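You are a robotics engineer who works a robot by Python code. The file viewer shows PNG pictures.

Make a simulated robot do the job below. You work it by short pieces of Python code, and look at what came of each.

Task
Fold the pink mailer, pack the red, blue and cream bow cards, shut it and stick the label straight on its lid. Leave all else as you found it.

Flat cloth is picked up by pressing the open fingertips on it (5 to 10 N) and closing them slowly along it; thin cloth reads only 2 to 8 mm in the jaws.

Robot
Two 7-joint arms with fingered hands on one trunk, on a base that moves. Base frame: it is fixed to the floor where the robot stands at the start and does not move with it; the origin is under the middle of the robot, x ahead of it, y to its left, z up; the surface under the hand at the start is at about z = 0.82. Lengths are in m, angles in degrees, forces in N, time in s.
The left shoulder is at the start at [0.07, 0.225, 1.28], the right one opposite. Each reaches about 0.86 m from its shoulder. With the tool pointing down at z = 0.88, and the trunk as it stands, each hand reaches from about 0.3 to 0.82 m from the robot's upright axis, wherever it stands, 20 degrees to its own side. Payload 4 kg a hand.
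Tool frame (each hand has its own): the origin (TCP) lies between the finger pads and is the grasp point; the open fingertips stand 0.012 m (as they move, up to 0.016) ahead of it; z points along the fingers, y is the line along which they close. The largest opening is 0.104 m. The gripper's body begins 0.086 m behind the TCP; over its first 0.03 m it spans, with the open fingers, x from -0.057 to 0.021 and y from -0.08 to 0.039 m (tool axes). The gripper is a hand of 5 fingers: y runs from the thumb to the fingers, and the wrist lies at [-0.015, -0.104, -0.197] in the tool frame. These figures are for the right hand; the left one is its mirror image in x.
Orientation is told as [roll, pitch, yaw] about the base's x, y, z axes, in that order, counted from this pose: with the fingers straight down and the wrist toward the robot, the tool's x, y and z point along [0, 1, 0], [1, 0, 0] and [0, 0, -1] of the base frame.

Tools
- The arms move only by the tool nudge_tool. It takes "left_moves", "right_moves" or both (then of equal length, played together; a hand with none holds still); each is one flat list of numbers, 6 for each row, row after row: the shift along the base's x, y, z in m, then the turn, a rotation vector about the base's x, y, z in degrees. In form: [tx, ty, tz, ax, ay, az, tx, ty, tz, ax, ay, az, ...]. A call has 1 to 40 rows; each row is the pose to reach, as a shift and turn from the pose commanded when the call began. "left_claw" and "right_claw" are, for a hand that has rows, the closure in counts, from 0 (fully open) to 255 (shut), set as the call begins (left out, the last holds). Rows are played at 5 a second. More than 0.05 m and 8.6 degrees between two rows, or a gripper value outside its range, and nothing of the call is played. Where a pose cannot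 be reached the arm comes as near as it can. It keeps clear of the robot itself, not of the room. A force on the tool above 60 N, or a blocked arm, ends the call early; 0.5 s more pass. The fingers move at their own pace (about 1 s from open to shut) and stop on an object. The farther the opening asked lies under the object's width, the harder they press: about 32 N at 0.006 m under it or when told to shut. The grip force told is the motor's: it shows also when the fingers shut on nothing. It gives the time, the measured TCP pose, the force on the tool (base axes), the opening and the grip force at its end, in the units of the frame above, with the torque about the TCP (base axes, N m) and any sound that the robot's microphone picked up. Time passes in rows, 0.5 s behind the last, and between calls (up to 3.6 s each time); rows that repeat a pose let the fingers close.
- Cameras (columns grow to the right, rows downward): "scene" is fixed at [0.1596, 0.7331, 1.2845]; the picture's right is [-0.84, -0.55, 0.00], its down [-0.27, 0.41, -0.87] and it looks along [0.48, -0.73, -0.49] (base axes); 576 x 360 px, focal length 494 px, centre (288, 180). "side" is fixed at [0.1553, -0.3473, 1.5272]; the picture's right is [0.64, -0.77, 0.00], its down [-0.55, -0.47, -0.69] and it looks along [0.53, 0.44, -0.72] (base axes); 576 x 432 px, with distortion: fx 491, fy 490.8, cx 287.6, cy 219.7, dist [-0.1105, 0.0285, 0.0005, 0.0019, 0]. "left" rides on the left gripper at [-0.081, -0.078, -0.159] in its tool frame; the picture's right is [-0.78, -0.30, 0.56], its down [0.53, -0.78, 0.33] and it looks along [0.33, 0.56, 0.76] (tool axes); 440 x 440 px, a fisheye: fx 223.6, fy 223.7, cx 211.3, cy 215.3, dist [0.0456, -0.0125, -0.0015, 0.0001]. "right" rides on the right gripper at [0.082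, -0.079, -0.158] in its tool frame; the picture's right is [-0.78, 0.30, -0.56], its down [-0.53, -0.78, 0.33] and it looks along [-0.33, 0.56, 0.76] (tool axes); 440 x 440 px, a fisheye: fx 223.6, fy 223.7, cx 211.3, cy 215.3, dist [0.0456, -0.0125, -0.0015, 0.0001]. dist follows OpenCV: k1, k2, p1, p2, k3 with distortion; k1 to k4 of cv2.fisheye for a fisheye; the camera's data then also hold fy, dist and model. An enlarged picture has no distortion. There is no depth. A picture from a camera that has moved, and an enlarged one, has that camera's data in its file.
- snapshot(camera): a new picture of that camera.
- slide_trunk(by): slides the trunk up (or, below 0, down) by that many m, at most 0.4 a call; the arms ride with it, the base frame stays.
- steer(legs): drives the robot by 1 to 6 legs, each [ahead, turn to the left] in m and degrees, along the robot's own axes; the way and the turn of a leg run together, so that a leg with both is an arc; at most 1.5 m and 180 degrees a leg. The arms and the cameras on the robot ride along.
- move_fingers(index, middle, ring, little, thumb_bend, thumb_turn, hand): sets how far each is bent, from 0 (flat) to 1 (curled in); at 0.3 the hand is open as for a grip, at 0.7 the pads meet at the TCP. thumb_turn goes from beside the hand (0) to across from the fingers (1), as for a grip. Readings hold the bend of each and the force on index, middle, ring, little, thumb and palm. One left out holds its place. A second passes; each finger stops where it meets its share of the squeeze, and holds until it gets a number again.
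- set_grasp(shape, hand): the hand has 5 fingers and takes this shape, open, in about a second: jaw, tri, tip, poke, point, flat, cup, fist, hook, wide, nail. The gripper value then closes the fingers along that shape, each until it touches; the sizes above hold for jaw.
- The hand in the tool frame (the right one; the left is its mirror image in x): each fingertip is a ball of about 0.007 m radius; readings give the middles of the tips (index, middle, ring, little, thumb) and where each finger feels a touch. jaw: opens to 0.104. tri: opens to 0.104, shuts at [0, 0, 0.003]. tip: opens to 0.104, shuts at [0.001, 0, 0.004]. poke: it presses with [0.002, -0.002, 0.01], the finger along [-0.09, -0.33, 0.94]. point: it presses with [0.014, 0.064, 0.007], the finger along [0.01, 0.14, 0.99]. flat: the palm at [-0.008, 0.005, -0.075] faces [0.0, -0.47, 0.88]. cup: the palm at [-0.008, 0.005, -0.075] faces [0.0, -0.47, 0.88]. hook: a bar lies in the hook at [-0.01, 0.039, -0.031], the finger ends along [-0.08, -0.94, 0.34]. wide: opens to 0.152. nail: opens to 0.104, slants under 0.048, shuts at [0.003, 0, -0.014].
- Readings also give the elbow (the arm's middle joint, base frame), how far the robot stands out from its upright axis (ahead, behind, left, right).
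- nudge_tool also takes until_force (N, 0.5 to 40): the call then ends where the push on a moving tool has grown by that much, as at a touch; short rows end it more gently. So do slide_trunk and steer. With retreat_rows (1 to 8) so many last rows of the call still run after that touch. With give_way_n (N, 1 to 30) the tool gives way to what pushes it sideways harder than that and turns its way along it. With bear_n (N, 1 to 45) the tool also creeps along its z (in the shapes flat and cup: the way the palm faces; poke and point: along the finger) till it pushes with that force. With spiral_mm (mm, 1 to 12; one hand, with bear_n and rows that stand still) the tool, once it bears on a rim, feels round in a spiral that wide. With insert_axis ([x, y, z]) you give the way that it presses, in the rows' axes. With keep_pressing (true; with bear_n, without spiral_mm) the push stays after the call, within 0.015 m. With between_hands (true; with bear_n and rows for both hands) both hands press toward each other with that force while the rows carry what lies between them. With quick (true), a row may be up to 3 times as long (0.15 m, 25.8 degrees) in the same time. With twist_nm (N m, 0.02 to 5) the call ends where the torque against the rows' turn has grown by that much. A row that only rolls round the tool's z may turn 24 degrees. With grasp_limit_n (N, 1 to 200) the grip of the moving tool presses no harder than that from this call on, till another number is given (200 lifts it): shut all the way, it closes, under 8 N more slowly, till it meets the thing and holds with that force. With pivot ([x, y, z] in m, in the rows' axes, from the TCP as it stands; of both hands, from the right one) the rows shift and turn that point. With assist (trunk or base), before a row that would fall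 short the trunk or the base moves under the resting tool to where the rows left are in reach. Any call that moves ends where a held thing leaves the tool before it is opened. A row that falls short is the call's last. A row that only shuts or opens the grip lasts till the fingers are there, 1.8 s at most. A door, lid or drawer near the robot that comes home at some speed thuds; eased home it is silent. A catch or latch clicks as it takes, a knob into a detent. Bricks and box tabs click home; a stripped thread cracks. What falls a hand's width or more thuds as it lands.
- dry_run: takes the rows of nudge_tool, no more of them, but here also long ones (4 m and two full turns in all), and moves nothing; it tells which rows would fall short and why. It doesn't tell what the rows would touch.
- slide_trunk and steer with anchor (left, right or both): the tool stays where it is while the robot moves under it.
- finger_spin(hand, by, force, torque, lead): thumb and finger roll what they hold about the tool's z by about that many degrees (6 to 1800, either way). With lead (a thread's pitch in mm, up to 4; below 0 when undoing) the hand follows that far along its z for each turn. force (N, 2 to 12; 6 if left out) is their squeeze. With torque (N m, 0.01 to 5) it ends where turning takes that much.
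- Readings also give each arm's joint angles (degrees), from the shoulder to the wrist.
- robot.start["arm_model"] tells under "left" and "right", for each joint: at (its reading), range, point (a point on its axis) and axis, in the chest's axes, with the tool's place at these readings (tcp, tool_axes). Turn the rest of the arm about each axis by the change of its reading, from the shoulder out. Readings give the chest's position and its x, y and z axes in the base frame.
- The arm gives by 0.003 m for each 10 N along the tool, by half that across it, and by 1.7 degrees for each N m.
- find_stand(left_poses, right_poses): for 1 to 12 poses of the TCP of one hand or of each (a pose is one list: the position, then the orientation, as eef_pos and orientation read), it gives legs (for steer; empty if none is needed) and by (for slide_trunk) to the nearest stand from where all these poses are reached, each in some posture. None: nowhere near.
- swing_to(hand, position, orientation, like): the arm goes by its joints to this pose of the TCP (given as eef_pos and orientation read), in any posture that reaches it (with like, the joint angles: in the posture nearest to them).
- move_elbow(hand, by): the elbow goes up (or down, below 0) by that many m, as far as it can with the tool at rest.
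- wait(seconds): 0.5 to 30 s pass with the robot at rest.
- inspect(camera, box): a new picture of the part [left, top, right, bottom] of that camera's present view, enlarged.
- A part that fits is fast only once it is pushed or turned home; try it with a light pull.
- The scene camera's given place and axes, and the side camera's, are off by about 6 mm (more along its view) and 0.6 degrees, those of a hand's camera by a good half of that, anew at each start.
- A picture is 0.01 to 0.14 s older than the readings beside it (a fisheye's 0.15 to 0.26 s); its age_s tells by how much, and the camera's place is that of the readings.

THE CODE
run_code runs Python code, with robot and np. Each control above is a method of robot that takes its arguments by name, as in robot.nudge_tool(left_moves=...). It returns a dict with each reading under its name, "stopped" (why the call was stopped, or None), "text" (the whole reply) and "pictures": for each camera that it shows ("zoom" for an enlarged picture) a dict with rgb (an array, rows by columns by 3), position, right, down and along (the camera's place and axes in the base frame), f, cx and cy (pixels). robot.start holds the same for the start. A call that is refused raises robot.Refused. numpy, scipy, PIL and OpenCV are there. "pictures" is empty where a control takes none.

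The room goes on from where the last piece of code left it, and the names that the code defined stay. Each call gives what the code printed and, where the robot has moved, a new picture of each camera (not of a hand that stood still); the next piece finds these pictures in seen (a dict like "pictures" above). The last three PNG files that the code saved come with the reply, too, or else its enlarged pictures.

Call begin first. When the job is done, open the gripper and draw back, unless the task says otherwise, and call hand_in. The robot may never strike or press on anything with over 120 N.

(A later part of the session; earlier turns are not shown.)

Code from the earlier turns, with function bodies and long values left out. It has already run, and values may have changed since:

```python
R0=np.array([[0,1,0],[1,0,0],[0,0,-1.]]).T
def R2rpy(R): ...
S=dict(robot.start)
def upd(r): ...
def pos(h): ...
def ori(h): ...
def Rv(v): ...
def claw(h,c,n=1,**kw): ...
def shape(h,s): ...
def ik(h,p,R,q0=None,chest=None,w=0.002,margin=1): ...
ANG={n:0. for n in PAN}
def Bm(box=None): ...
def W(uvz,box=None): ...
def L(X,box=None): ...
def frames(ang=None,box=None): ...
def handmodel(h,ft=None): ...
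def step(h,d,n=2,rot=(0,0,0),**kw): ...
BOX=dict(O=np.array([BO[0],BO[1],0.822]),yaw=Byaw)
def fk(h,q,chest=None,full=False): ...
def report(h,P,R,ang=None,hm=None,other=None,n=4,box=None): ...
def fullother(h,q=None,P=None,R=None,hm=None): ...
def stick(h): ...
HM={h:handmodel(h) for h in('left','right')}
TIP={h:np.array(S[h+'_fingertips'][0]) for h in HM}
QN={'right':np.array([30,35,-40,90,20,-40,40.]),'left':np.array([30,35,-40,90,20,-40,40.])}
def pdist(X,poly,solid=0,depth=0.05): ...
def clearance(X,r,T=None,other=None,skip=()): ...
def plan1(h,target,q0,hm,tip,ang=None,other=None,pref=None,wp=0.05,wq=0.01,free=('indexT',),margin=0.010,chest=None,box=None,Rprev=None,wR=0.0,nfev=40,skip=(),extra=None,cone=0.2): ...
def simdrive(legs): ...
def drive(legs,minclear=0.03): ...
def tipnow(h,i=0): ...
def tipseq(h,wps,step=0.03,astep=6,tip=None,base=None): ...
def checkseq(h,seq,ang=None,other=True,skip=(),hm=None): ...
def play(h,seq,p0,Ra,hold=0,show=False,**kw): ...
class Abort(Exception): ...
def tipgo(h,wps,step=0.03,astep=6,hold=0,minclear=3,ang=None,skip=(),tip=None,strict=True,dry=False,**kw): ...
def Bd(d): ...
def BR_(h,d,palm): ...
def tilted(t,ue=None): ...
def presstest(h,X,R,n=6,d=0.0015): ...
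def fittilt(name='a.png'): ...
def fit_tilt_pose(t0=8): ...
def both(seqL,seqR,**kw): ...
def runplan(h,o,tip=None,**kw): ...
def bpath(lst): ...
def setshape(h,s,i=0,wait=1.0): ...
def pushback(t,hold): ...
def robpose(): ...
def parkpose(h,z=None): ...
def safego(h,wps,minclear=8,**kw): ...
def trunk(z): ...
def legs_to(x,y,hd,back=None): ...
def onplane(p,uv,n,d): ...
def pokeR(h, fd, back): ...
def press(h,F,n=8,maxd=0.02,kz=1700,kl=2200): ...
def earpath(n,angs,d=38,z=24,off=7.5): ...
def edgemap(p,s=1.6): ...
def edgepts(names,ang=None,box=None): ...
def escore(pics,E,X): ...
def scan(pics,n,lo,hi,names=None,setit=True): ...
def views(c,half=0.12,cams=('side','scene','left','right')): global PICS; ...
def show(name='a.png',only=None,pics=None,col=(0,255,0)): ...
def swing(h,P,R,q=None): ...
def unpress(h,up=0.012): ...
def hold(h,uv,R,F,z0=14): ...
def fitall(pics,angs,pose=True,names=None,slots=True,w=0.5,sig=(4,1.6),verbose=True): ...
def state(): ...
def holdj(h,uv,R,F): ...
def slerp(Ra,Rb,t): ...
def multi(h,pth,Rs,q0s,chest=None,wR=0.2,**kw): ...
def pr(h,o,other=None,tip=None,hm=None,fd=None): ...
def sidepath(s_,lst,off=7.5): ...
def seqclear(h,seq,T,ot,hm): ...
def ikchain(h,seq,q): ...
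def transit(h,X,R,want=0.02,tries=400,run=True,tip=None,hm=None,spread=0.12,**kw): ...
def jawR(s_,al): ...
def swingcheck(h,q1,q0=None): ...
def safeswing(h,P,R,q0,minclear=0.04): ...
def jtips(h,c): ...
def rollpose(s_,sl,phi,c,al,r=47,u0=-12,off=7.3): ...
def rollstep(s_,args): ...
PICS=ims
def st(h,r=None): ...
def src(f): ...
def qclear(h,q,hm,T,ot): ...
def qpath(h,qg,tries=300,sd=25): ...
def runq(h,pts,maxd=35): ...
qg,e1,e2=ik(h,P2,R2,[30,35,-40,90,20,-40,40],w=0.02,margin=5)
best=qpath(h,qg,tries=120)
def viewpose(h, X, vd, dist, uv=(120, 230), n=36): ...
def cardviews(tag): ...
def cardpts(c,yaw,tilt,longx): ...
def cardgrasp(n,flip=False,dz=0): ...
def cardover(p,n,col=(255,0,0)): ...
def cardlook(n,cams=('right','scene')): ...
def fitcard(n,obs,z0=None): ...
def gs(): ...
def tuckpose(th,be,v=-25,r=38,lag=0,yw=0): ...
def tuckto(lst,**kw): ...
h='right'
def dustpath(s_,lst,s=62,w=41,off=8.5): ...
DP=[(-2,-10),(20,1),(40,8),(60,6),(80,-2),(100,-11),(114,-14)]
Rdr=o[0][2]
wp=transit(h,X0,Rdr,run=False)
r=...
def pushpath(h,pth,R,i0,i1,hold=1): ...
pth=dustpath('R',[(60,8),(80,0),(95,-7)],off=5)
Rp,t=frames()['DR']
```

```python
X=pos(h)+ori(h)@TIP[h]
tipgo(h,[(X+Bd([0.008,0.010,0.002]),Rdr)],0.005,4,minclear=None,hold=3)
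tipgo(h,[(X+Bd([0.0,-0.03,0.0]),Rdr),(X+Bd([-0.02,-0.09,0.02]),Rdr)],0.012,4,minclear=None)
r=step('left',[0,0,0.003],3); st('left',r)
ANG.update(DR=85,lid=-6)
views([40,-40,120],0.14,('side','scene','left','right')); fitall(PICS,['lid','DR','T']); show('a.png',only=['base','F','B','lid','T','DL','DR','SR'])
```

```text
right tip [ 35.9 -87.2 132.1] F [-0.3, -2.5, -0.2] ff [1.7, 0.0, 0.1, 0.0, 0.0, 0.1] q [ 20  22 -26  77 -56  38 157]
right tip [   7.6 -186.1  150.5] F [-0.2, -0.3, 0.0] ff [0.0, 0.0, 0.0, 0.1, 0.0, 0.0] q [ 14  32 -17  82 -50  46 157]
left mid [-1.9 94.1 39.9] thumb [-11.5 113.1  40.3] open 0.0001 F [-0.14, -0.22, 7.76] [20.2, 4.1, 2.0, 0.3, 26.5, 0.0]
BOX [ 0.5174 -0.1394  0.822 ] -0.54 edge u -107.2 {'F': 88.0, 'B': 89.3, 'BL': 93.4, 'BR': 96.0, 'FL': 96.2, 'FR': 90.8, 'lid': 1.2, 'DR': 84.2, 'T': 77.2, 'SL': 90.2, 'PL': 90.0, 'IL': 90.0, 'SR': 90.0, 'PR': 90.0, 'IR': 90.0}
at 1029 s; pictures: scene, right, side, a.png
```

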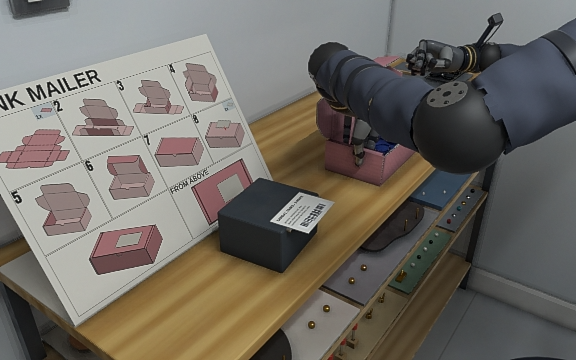

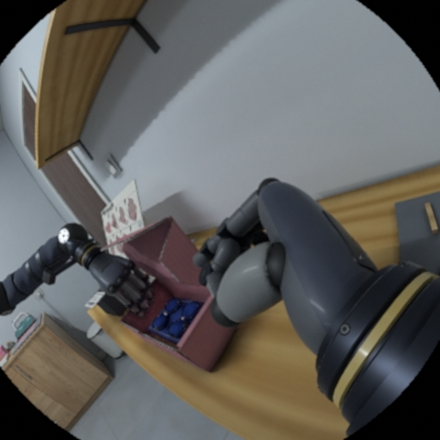

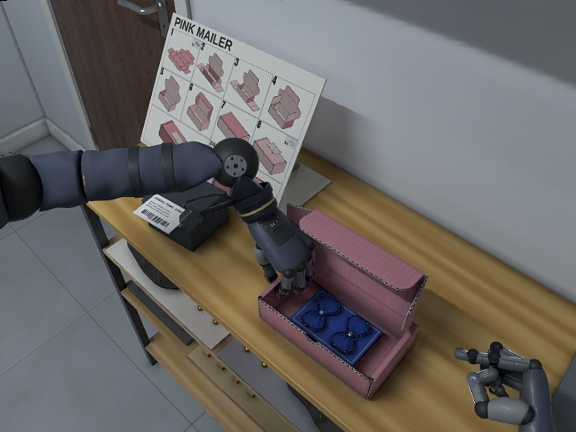

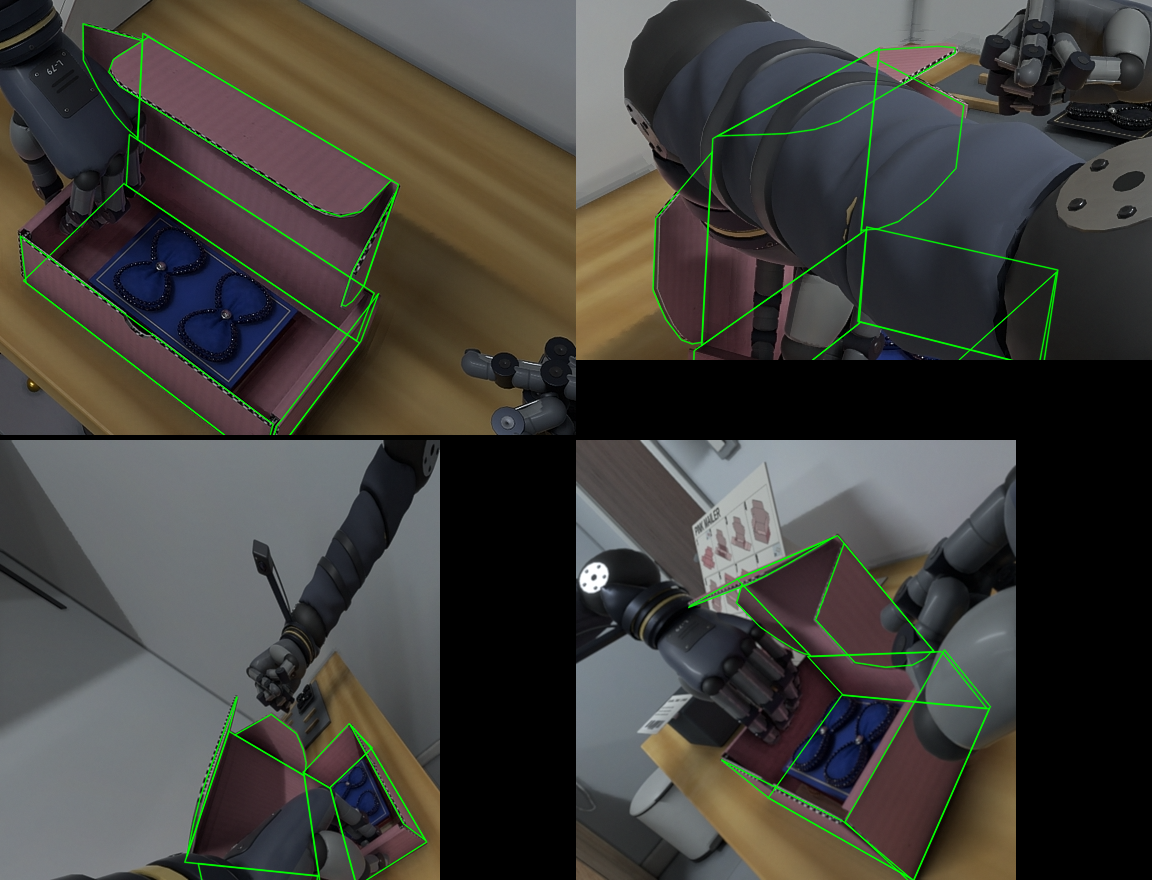

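```python
r=step('left',[0,0,0.003],2); r=claw('left',180,4); st('left',r)
tipgo('left',[(pos('left')+Bd([-0.005,0,0.045]),ori('left')),(pos('left')+Bd([-0.03,0.07,0.09]),ori('left'))],0.015,minclear=None)
shape('left','poke'); shape('right','jaw'); upd(robot.wait(seconds=1.5)); claw('right',205,5)
for hh in('left','right'): HM[hh]=handmodel(hh)
TIP['left']=np.array(S['left_fingertips'][0]); TIP['right']=np.zeros(3)
views([20,0,100],0.16,('side','scene','left','right')); fitall(PICS,['lid','DR','T']); show('a.png',only=['base','F','B','lid','T','DL','DR','SR'])
RF=Bm()@R0@Rv([-2,0,0]); PF=W([-61,45,49])
print(R2rpy(RF))
for q0 in (QN['right'],S['right_joint angles']):
    q,e1,e2=ik('right',PF,RF,q0,w=0.02,margin=5); print(np.round(q),e1,e2,report('right',PF,RF,{'lid':14},HM['right'],n=6))
qF,e1,e2=ik('right',PF,RF,QN['right'],w=0.02,margin=5); otR=fullother('right',qF,PF,RF)
DPL=[(-2,1),(20,11),(40,16),(60,13),(80,6),(95,0),(114,-3)]
pth=dustpath('L',DPL); h='left'
c,o=multi(h,pth,[pokeR(h,[-0.3,-1,-0.3],[1,0,0.3])],[QN[h],S[h+'_joint angles']],other=otR,wR=0.25); print(c); pr(h,o,otR)
```

```text
left mid [-6.8 77.7 38.5] thumb [-14.3 125.2  39.5] open 0.0285 F [0.07, -0.43, 1.01] [0.0, 0.0, 0.1, 0.0, 0.0, 0.0]
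left tip [-52.9 149.  128.9] F [0.2, -0.3, -0.5] ff [0.1, 0.0, 0.0, 0.1, 0.0, 0.0] q [ 53  52 -55  95  99 -75 -58]
BOX [ 0.518  -0.1397  0.822 ] -0.95 edge u -107.8 {'F': 88.0, 'B': 89.3, 'BL': 93.4, 'BR': 96.0, 'FL': 96.2, 'FR': 90.8, 'lid': 1.4, 'DR': 84.7, 'T': 70.0, 'SL': 90.2, 'PL': 90.0, 'IL': 90.0, 'SR': 90.0, 'PR': 90.0, 'IR': 90.0}
[ 0.     -2.     -0.9489]
[ 30.  -1. -59.  96.  -7. -91.  57.] 0.005321874937894821 0.009063904649319755 indexT-F 8; thumbT-F 9; ringT-F 10; middleT-F 10; littleT-F 12; index2-F 12
[   0.  -16.  -13.  102. -159.   59.  167.] 13.637040184459705 38.02258188230964 indexT-F 8; thumbT-F 9; ringT-F 10; middleT-F 10; littleT-F 12; index2-F 12
0.16536630778565178
{'DL': -2, 'lid': 1} [ 69 138 125] fing [-0.38 -0.79 -0.49] y [ 0.96 -0.18  0.22] q [ 32  37 -31  66 130 -50 -24] indexT-DL 0; index2-DL 4; thumb2-DL 11
{'DL': 20, 'lid': 11} [ 43 139 123] fing [-0.38 -0.78 -0.49] y [ 0.96 -0.18  0.21] q [ 27  41 -32  73 132 -46 -24] indexT-DL 0; index2-DL 6
{'DL': 40, 'lid': 16} [ 24 134 118] fing [-0.39 -0.78 -0.5 ] y [ 0.96 -0.19  0.21] q [ 24  43 -32  78 132 -44 -24] indexT-DL 0; index2-DL 6
{'DL': 60, 'lid': 13} [ 16 125 117] fing [-0.39 -0.78 -0.5 ] y [ 0.96 -0.19  0.21] q [ 22  43 -32  80 131 -42 -23] indexT-DL 0; index2-DL 6
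{'DL': 80, 'lid': 6} [ 15 113 121] fing [-0.39 -0.78 -0.5 ] y [ 0.96 -0.19  0.21] q [ 23  43 -33  82 130 -40 -22] indexT-DL 0; index2-DL 5
{'DL': 95, 'lid': 0} [ 19 102 126] fing [-0.39 -0.78 -0.5 ] y [ 0.96 -0.19  0.21] q [ 24  42 -35  83 129 -39 -20] indexT-DL 0; index2-DL 4
{'DL': 114, 'lid': -3} [ 23  89 128] fing [-0.39 -0.78 -0.5 ] y [ 0.96 -0.19  0.21] q [ 25  41 -36  83 128 -37 -19] indexT-DL 0; index2-DL 2
at 1042 s; pictures: scene, right, left, side, a.png
```

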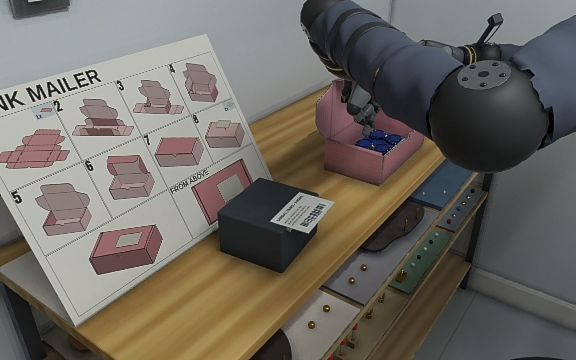

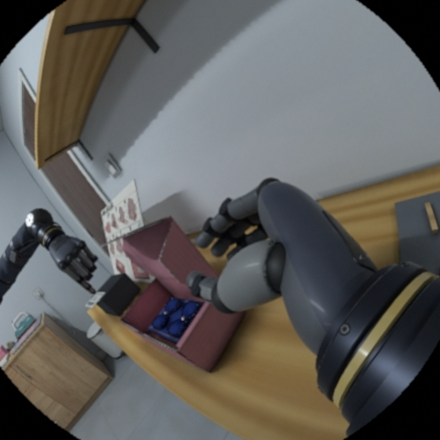

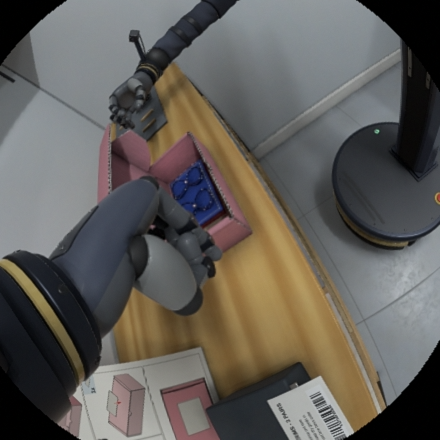

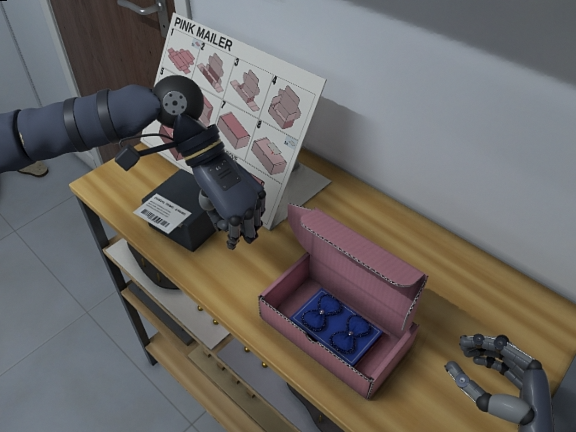

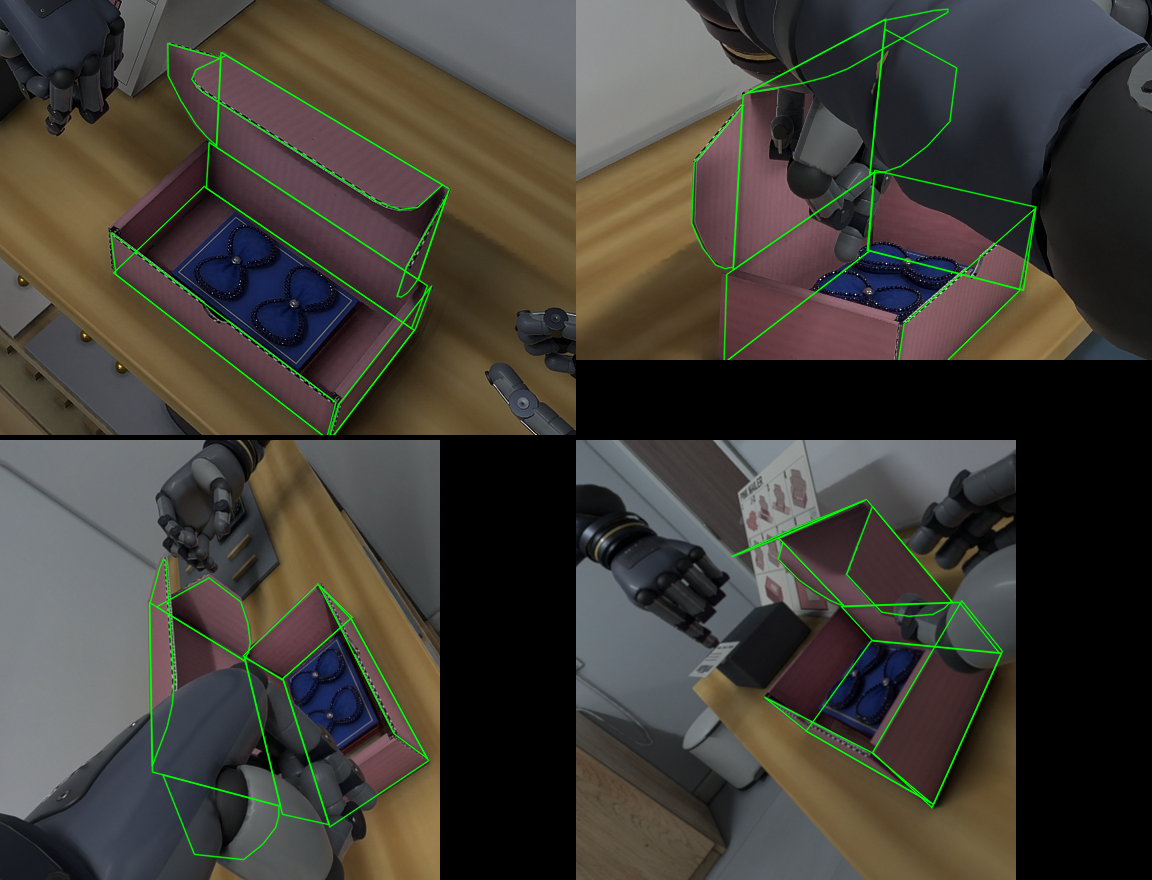

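```python
Rdl=o[0][2]
transit('left',pth[0][0]+Bd([0.016,0.006,0]),Rdl)
h='right'
qg,e1,e2=ik(h,W([-110,-130,150]),RF,qF,w=0.02,margin=5); print(np.round(qg),S[h+'_joint angles'])
best=qpath(h,qg,tries=200)
for b in best[:2]:
    print(round(b[0],3),np.round(b[2],3))
    for q in b[1]: print('   ',np.round(q),np.round(L(fk(h,q)[0])))
```

```text
Traceback (most recent call last):
  File "code164", line 2, in <module>
    transit('left',pth[0][0]+Bd([0.016,0.006,0]),Rdl)
    ~~~~~~~^^^^^^^^^^^^^^^^^^^^^^^^^^^^^^^^^^^^^^^^^^
  File "code80", line 40, in transit
    raise Abort('no transit (%d clear)'%len(cs))
Abort: no transit (0 clear)
at 1042 s; pictures: none, as the robot has not moved
```

```python
X1=pth[0][0]+Bd([0.016,0.006,0])
wp=[(W([-30,190,140]),Rdl),(W([85,190,135]),Rdl),(X1,Rdl)]
print(checkseq('left',tipseq('left',wp,0.02,7,None)[0])[:6])
tipgo('left',wp,minclear=None,dry=True)
```

```text
[(16.6, 'DL', 'thumb2', 22), (17.0, 'board', 'little0', 22), (20.9, 'block', 'palm', 21), (45.6, 'lid', 'indexT', 22), (63.6, 'T', 'ring0', 0), (67.6, 'SL', 'indexT', 22)]
every row is in reach
left fingertips at the last pose, as now bent (base frame): [[0.606, 0.004, 0.946], [0.61, 0.054, 0.953], [0.613, 0.067, 0.94], [0.615, 0.077, 0.931], [0.607, 0.044, 0.964]]
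at 1042 s; pictures: scene, side
```

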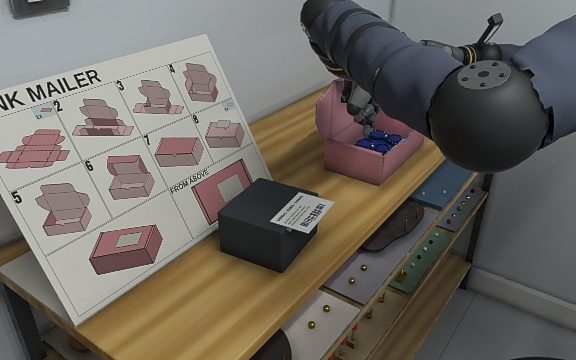

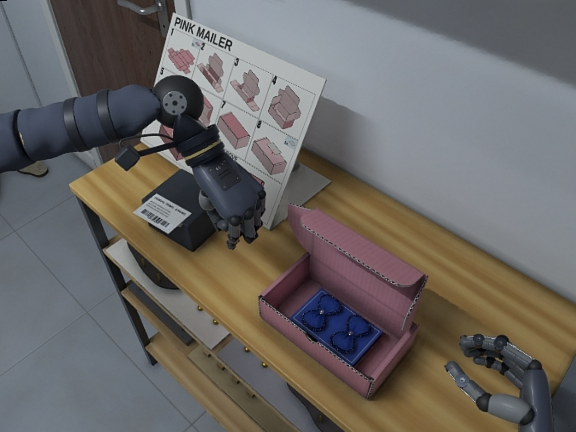

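```python
wp=[(W([-30,185,150]),Rdl),(W([80,182,145]),Rdl),(X1+Bd([-0.003,0,0]),Rdl)]
tipgo('left',wp,0.025,6,minclear=8)
h='right'
qg,e1,e2=ik(h,W([-110,-130,150]),RF,qF,w=0.02,margin=5); print(np.round(qg),S[h+'_joint angles'])
best=qpath(h,qg,tries=200)
for b in best[:2]:
    print(round(b[0],3),np.round(b[2],3))
    for q in b[1]: print('   ',np.round(q),np.round(L(fk(h,q)[0])))
```

```text
left tip [ 84.  145.6 123. ] F [0.4, 0.0, 0.1] ff [0.0, 0.0, 0.0, 0.1, 0.1, 0.0] q [ 36  36 -35  61 132 -51 -26]
[  27.   23.  -42.  132.    9. -107.   48.] [14.3, 32.6, -17.3, 82.2, -49.8, 46.2, 157.0]
28 c0 0.06079598063029566 c1 0.08111670599532822
0.35 [0.061 0.062 0.067 0.071 0.074 0.076 0.077 0.079 0.084 0.088 0.088 0.09  0.091 0.085 0.08  0.076 0.074 0.076 0.084 0.099 0.099 0.091 0.086 0.077
 0.07  0.066 0.066 0.068 0.074 0.081]
    [ 14.  33. -17.  82. -50.  46. 157.] [   1. -188.  148.]
    [-16.  31. -12. 116. -32.  -6. 167.] [ -51. -221.  161.]
    [ 38.  32. -46. 123.  -3. -99.  72.] [   1. -209.  200.]
    [  27.   23.  -42.  132.    9. -107.   48.] [-110. -130.  150.]
0.449 [0.061 0.062 0.063 0.066 0.073 0.081 0.087 0.094 0.1   0.091 0.091 0.092 0.082 0.068 0.062 0.055 0.052 0.054 0.056 0.057 0.057 0.058 0.06  0.062
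 0.064 0.068 0.072 0.075 0.079 0.081]
    [ 14.  33. -17.  82. -50.  46. 157.] [   1. -188.  148.]
    [ -9.  20. -17. 139. -14. -65. 109.] [ -72. -199.  188.]
    [ 26.  16. -42. 132.   9. -94.  46.] [-97. -50. 187.]
    [  27.   23.  -42.  132.    9. -107.   48.] [-110. -130.  150.]
at 1047 s; pictures: scene, left, side
```

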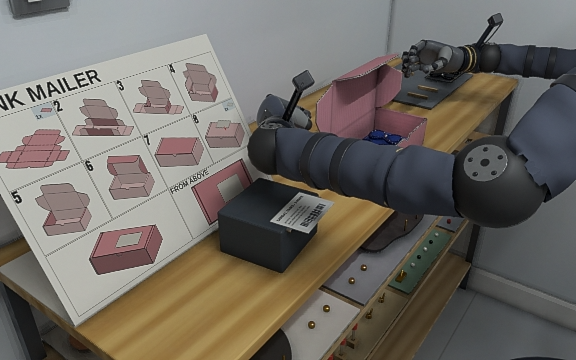

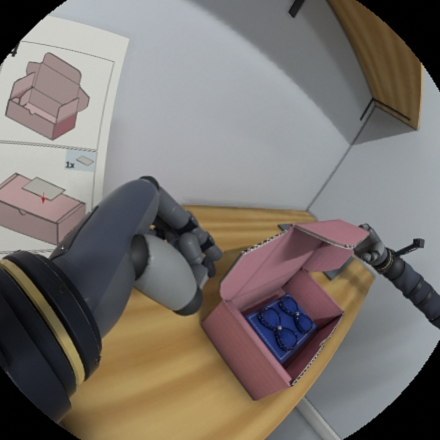

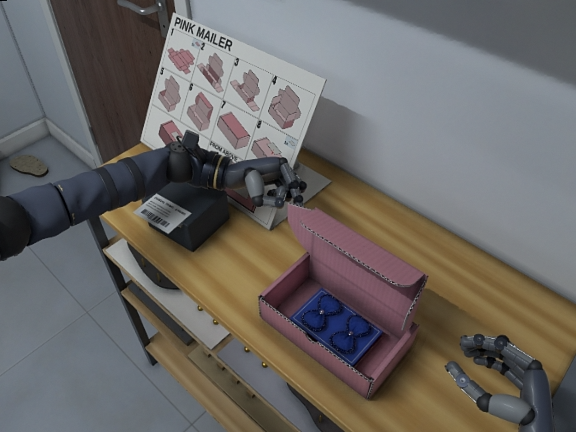

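```python
runq(h,best[0][1],maxd=40)
transit(h,PF+[0,0,0.035],RF)
views([-30,40,60],0.12,('side','scene','left','right')); show('a.png',only=['base','F','B','lid','T','DL','DR','SR'])
```

```text
swing None [-0.3, 33.1, -16.0, 99.2, -37.7, 19.2, 159.7] [0.0401, -0.5573, 0.971]
swing None [-15.7, 31.0, -11.9, 116.3, -30.6, -6.4, 165.3] [-0.0378, -0.5444, 0.9716]
swing None [1.8, 31.1, -23.3, 118.5, -22.6, -37.0, 135.2] [0.0502, -0.5442, 0.9638]
swing None [23.0, 35.1, -39.5, 121.0, -12.2, -69.3, 108.8] [0.1476, -0.567, 1.0012]
swing None [39.8, 33.6, -49.1, 123.2, -1.0, -99.1, 74.9] [0.2123, -0.5592, 1.0408]
swing None [36.1, 30.4, -52.6, 132.1, 16.4, -104.0, 59.9] [0.2014, -0.5401, 1.0245]
right tip [-44.8  49.8  81.8] F [0.0, -0.5, 0.4] ff [0.0, 0.1, 0.1, 0.1, 0.1, 0.0] q [ 40   3 -66 100   3 -97  65]
at 1056 s; pictures: scene, right, side, a.png
```

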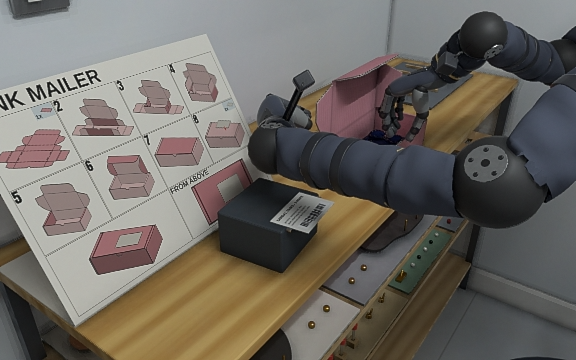

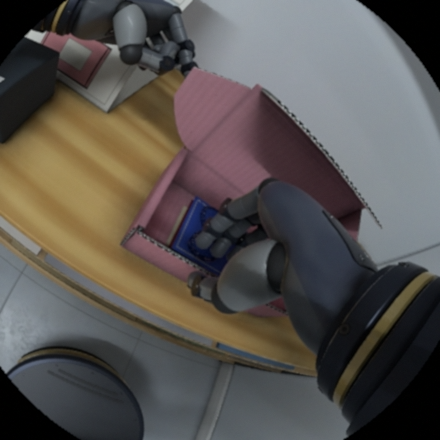

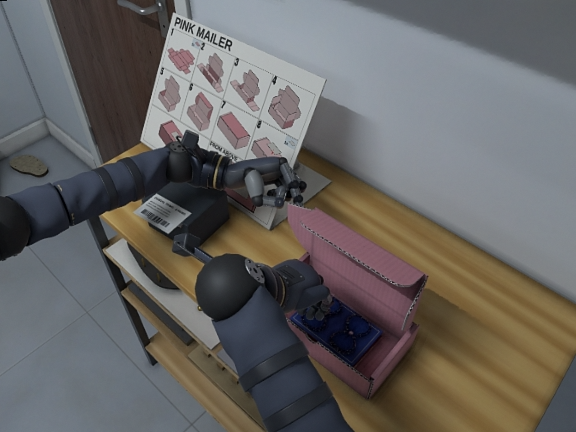

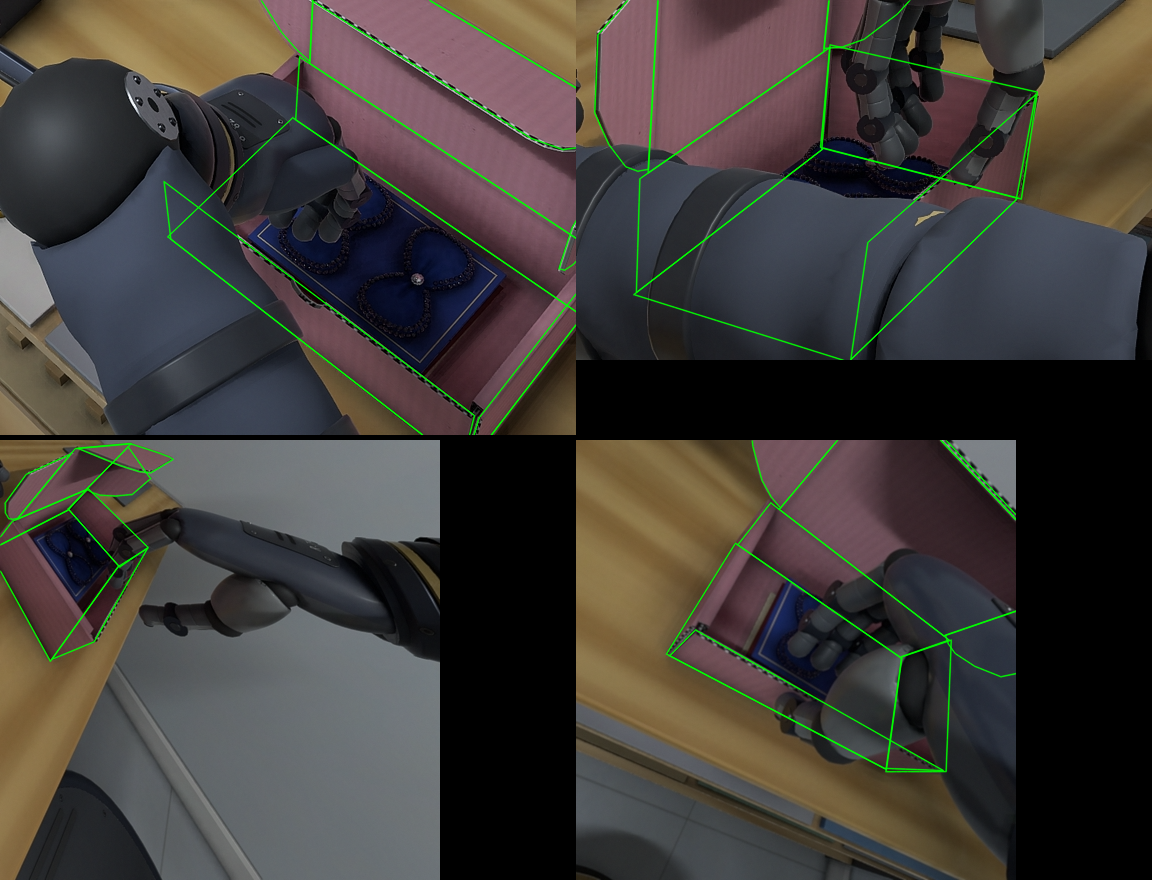

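```python
tipgo(h,[(PF,RF)],minclear=None,step=0.007,until_force=4)
r=claw(h,255,6,grasp_limit_n=25); st(h,r)
for k in range(4):
    f=S[h+'_mean force']
    if f[2]>8.5: break
    r=step(h,[np.clip(f[0]/2200,-.001,.001),np.clip(f[1]/2200,-.001,.001),-min(0.003,(10-f[2])/2000)],3)
st(h,r)
views([20,0,100],0.16,('side','scene','left','right')); fitall(PICS,['lid'])
pth=dustpath('L',DPL[:3],off=7)+dustpath('L',DPL[3:6],off=5)
pushpath('left',pth,Rdl,0,3); pushpath('left',pth,Rdl,3,6)
views([30,60,120],0.13,('side','scene','left','right')); fitall(PICS,['lid','DL']); show('a.png',only=['base','F','B','lid','T','DL','DR','SL'])
Rp,t=frames()['DL']; print((tipnow('left')-t)@Rp*1000)
```

```text
right tip [-44.3  52.2  45.8] F [0.9, 0.1, 0.8] ff [0.0, 0.0, 0.0, 0.0, 0.1, 0.0] q [ 38   3 -68  96   1 -92  67]
right mid [-57.5  34.   45.3] thumb [-68.   46.9  45.5] open 0.0 F [0.04, -0.02, 0.18] [14.2, 4.8, 3.3, 0.0, 22.3, 0.0]
right mid [-57.   36.   44.6] thumb [-68.3  46.9  44.9] open 0.0 F [-0.01, -0.57, 10.23] [15.3, 5.7, 4.0, 0.1, 24.3, 0.0]
BOX [ 0.513  -0.1429  0.822 ] -4.02 edge u -102.9 {'F': 88.0, 'B': 89.3, 'BL': 93.4, 'BR': 96.0, 'FL': 96.2, 'FR': 90.8, 'lid': 1.6, 'DR': 84.7, 'T': 70.0, 'SL': 90.2, 'PL': 90.0, 'IL': 90.0, 'SR': 90.0, 'PR': 90.0, 'IR': 90.0}
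left tip [ 20.3 133.8 119. ] F [2.9, -0.8, 1.0] ff [2.4, 0.0, 0.1, 0.0, 0.0, 0.1] q [ 24  42 -34  78 134 -42 -26]
   other [-4.2, -0.2, 10.7] [-0.02, -0.01, 0.04]
left tip [ 18.1  99.6 124. ] F [-0.3, 1.6, -0.5] ff [1.9, 0.0, 0.1, 0.1, 0.0, 0.0] q [ 25  42 -36  82 131 -37 -21]
   other [0.9, -0.8, 10.4] [0.01, 0.01, 0.08]
BOX [ 0.5132 -0.1433  0.822 ] -4.03 edge u -103.2 {'F': 88.0, 'B': 89.3, 'BL': 93.4, 'BR': 96.0, 'FL': 96.2, 'FR': 90.8, 'lid': 3.7, 'DL': 102.9, 'DR': 84.7, 'T': 70.0, 'SL': 90.2, 'PL': 90.0, 'IL': 90.0, 'SR': 90.0, 'PR': 90.0, 'IR': 90.0}
[185.0497 134.7613 -11.1401]
at 1067 s; pictures: scene, right, left, side, a.png
```

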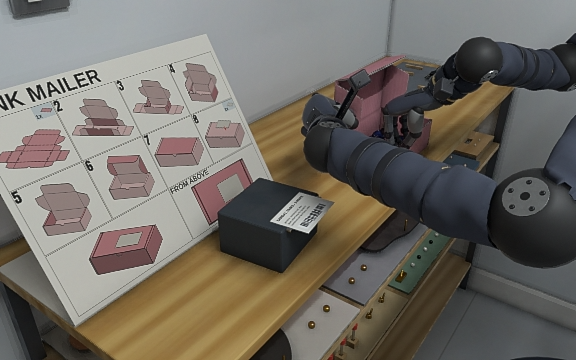

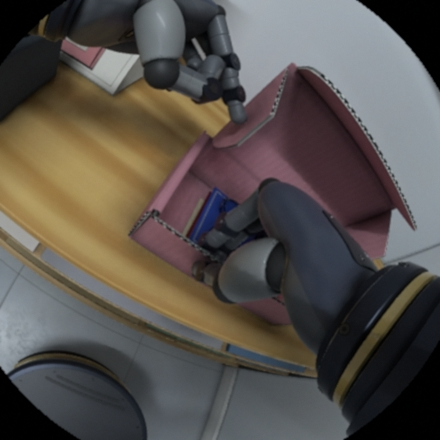

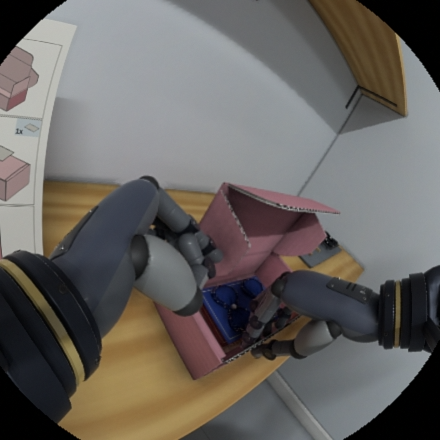

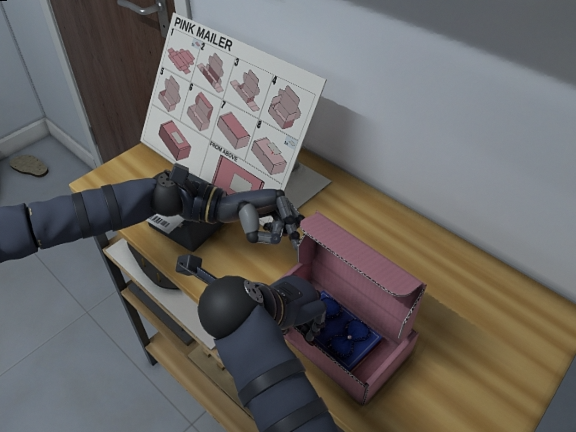

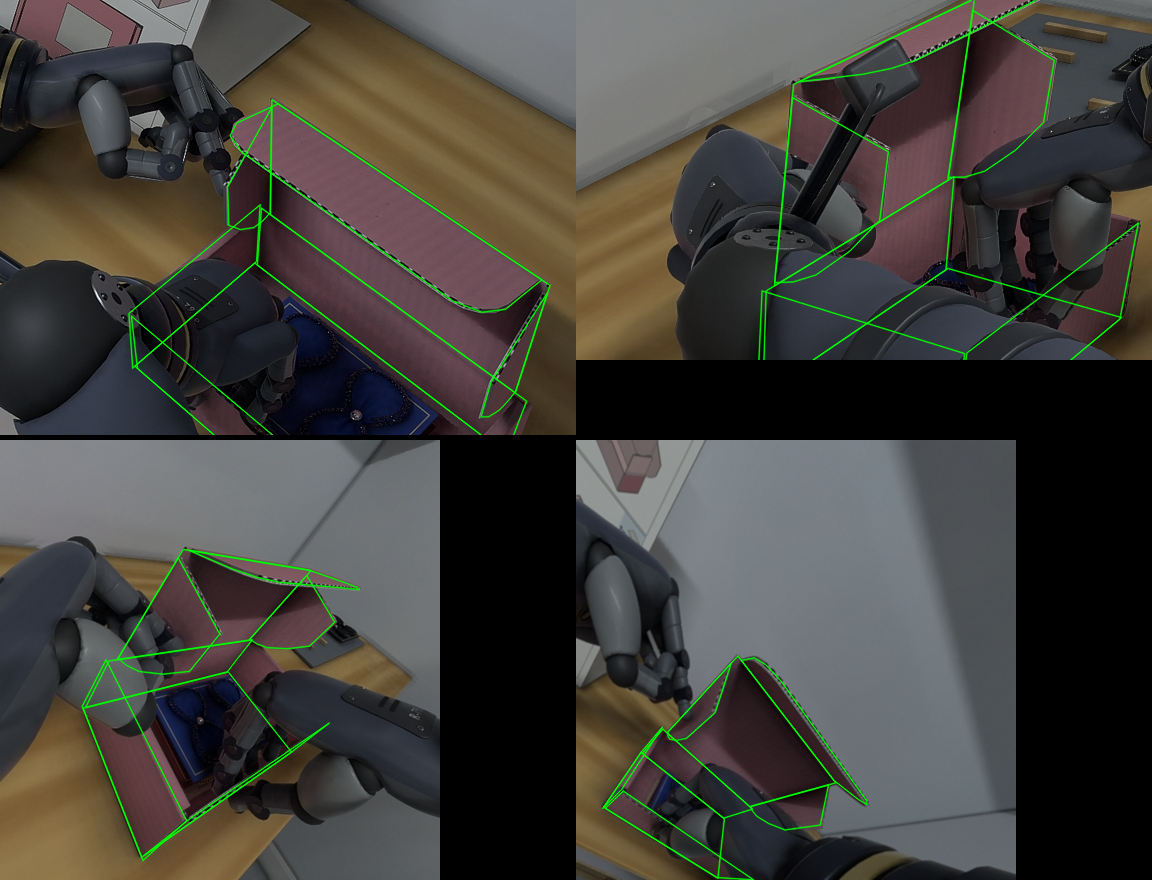

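```python
h='left'; X=pos(h)+ori(h)@TIP[h]
tipgo(h,[(X+Bd([0.006,-0.008,0.002]),Rdl)],0.005,4,minclear=None,hold=3)
tipgo(h,[(X+Bd([0.0,0.03,0.0]),Rdl),(X+Bd([-0.01,0.06,0.03]),Rdl)],0.012,4,minclear=None)
upd(robot.wait(seconds=3))
ANG.update(DL=85)
views([40,0,120],0.14,('side','scene','left','right')); fitall(PICS,['lid','DL','DR','T']); show('a.png',only=['base','F','B','lid','T','DL','DR','SL','IL','IR'])
```

```text
left tip [ 24.7  93.5 126.7] F [-1.0, 1.9, -1.3] ff [1.9, 0.0, 0.1, 0.0, 0.0, 0.1] q [ 26  41 -37  82 130 -37 -20]
left tip [  9.7 158.1 153.5] F [0.3, 0.1, 0.0] ff [0.0, 0.0, 0.0, 0.1, 0.1, 0.0] q [ 23  48 -31  84 136 -42 -21]
BOX [ 0.5131 -0.1432  0.822 ] -4.07 edge u -103.1 {'F': 88.0, 'B': 89.3, 'BL': 93.4, 'BR': 96.0, 'FL': 96.2, 'FR': 90.8, 'lid': 1.4, 'DL': 77.7, 'DR': 83.7, 'T': 70.3, 'SL': 90.2, 'PL': 90.0, 'IL': 90.0, 'SR': 90.0, 'PR': 90.0, 'IR': 90.0}
at 1074 s; pictures: scene, left, side, a.png
```

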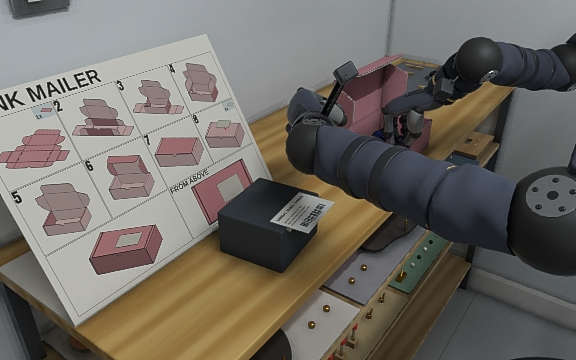

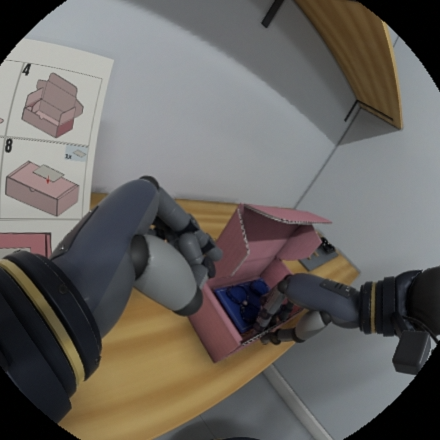

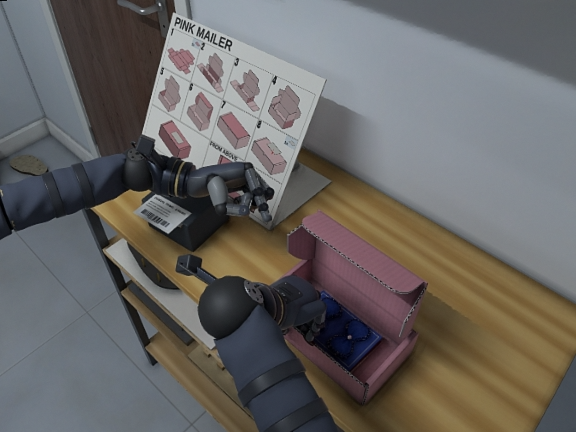

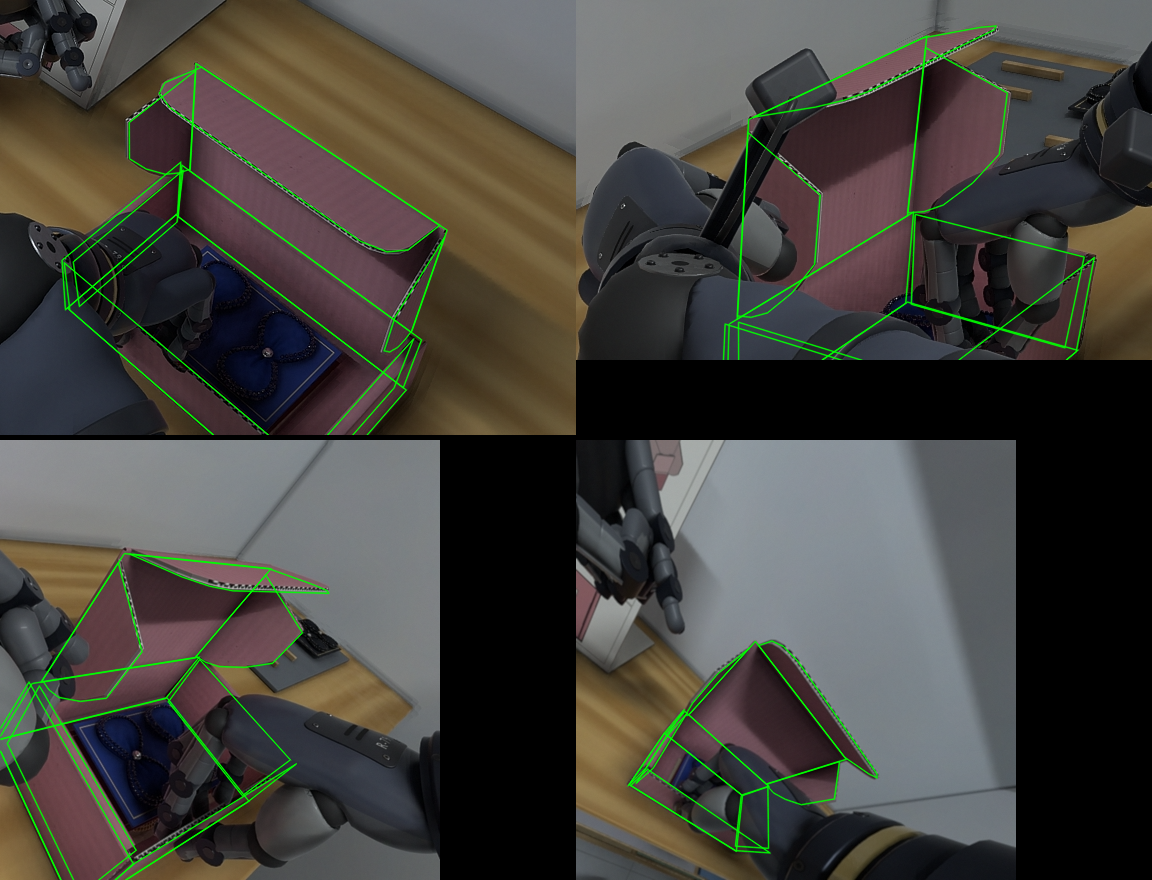

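```python
tipgo(h,[(X+Bd([0.0,0.03,0.0]),Rdl),(X,Rdl),(X+Bd([0.009,-0.012,0.002]),Rdl)],0.008,4,minclear=None,hold=5)
tipgo(h,[(X+Bd([0.0,0.03,0.0]),Rdl),(X+Bd([-0.01,0.06,0.03]),Rdl)],0.012,4,minclear=None)
upd(robot.wait(seconds=3))
ANG.update(DL=85)
views([40,0,120],0.14,('side','scene','left','right')); fitall(PICS,['lid','DL','DR','T']); show('a.png',only=['base','F','B','lid','T','DL','DR','SL','IL','IR'])
```

```text
left tip [ 25.3  88.3 124.5] F [-1.4, 0.5, 0.7] ff [1.6, 0.1, 0.1, 0.1, 0.0, 0.0] q [ 26  40 -37  81 130 -36 -21]
left tip [ 10.  160.  154.8] F [1.1, 0.9, -0.5] ff [0.0, 0.0, 0.1, 0.1, 0.0, 0.0] q [ 23  49 -32  84 136 -43 -21]
BOX [ 0.5129 -0.1434  0.822 ] -3.87 edge u -102.9 {'F': 88.0, 'B': 89.3, 'BL': 93.4, 'BR': 96.0, 'FL': 96.2, 'FR': 90.8, 'lid': 1.0, 'DL': 84.7, 'DR': 84.6, 'T': 70.7, 'SL': 90.2, 'PL': 90.0, 'IL': 90.0, 'SR': 90.0, 'PR': 90.0, 'IR': 90.0}
at 1083 s; pictures: scene, side, a.png
```

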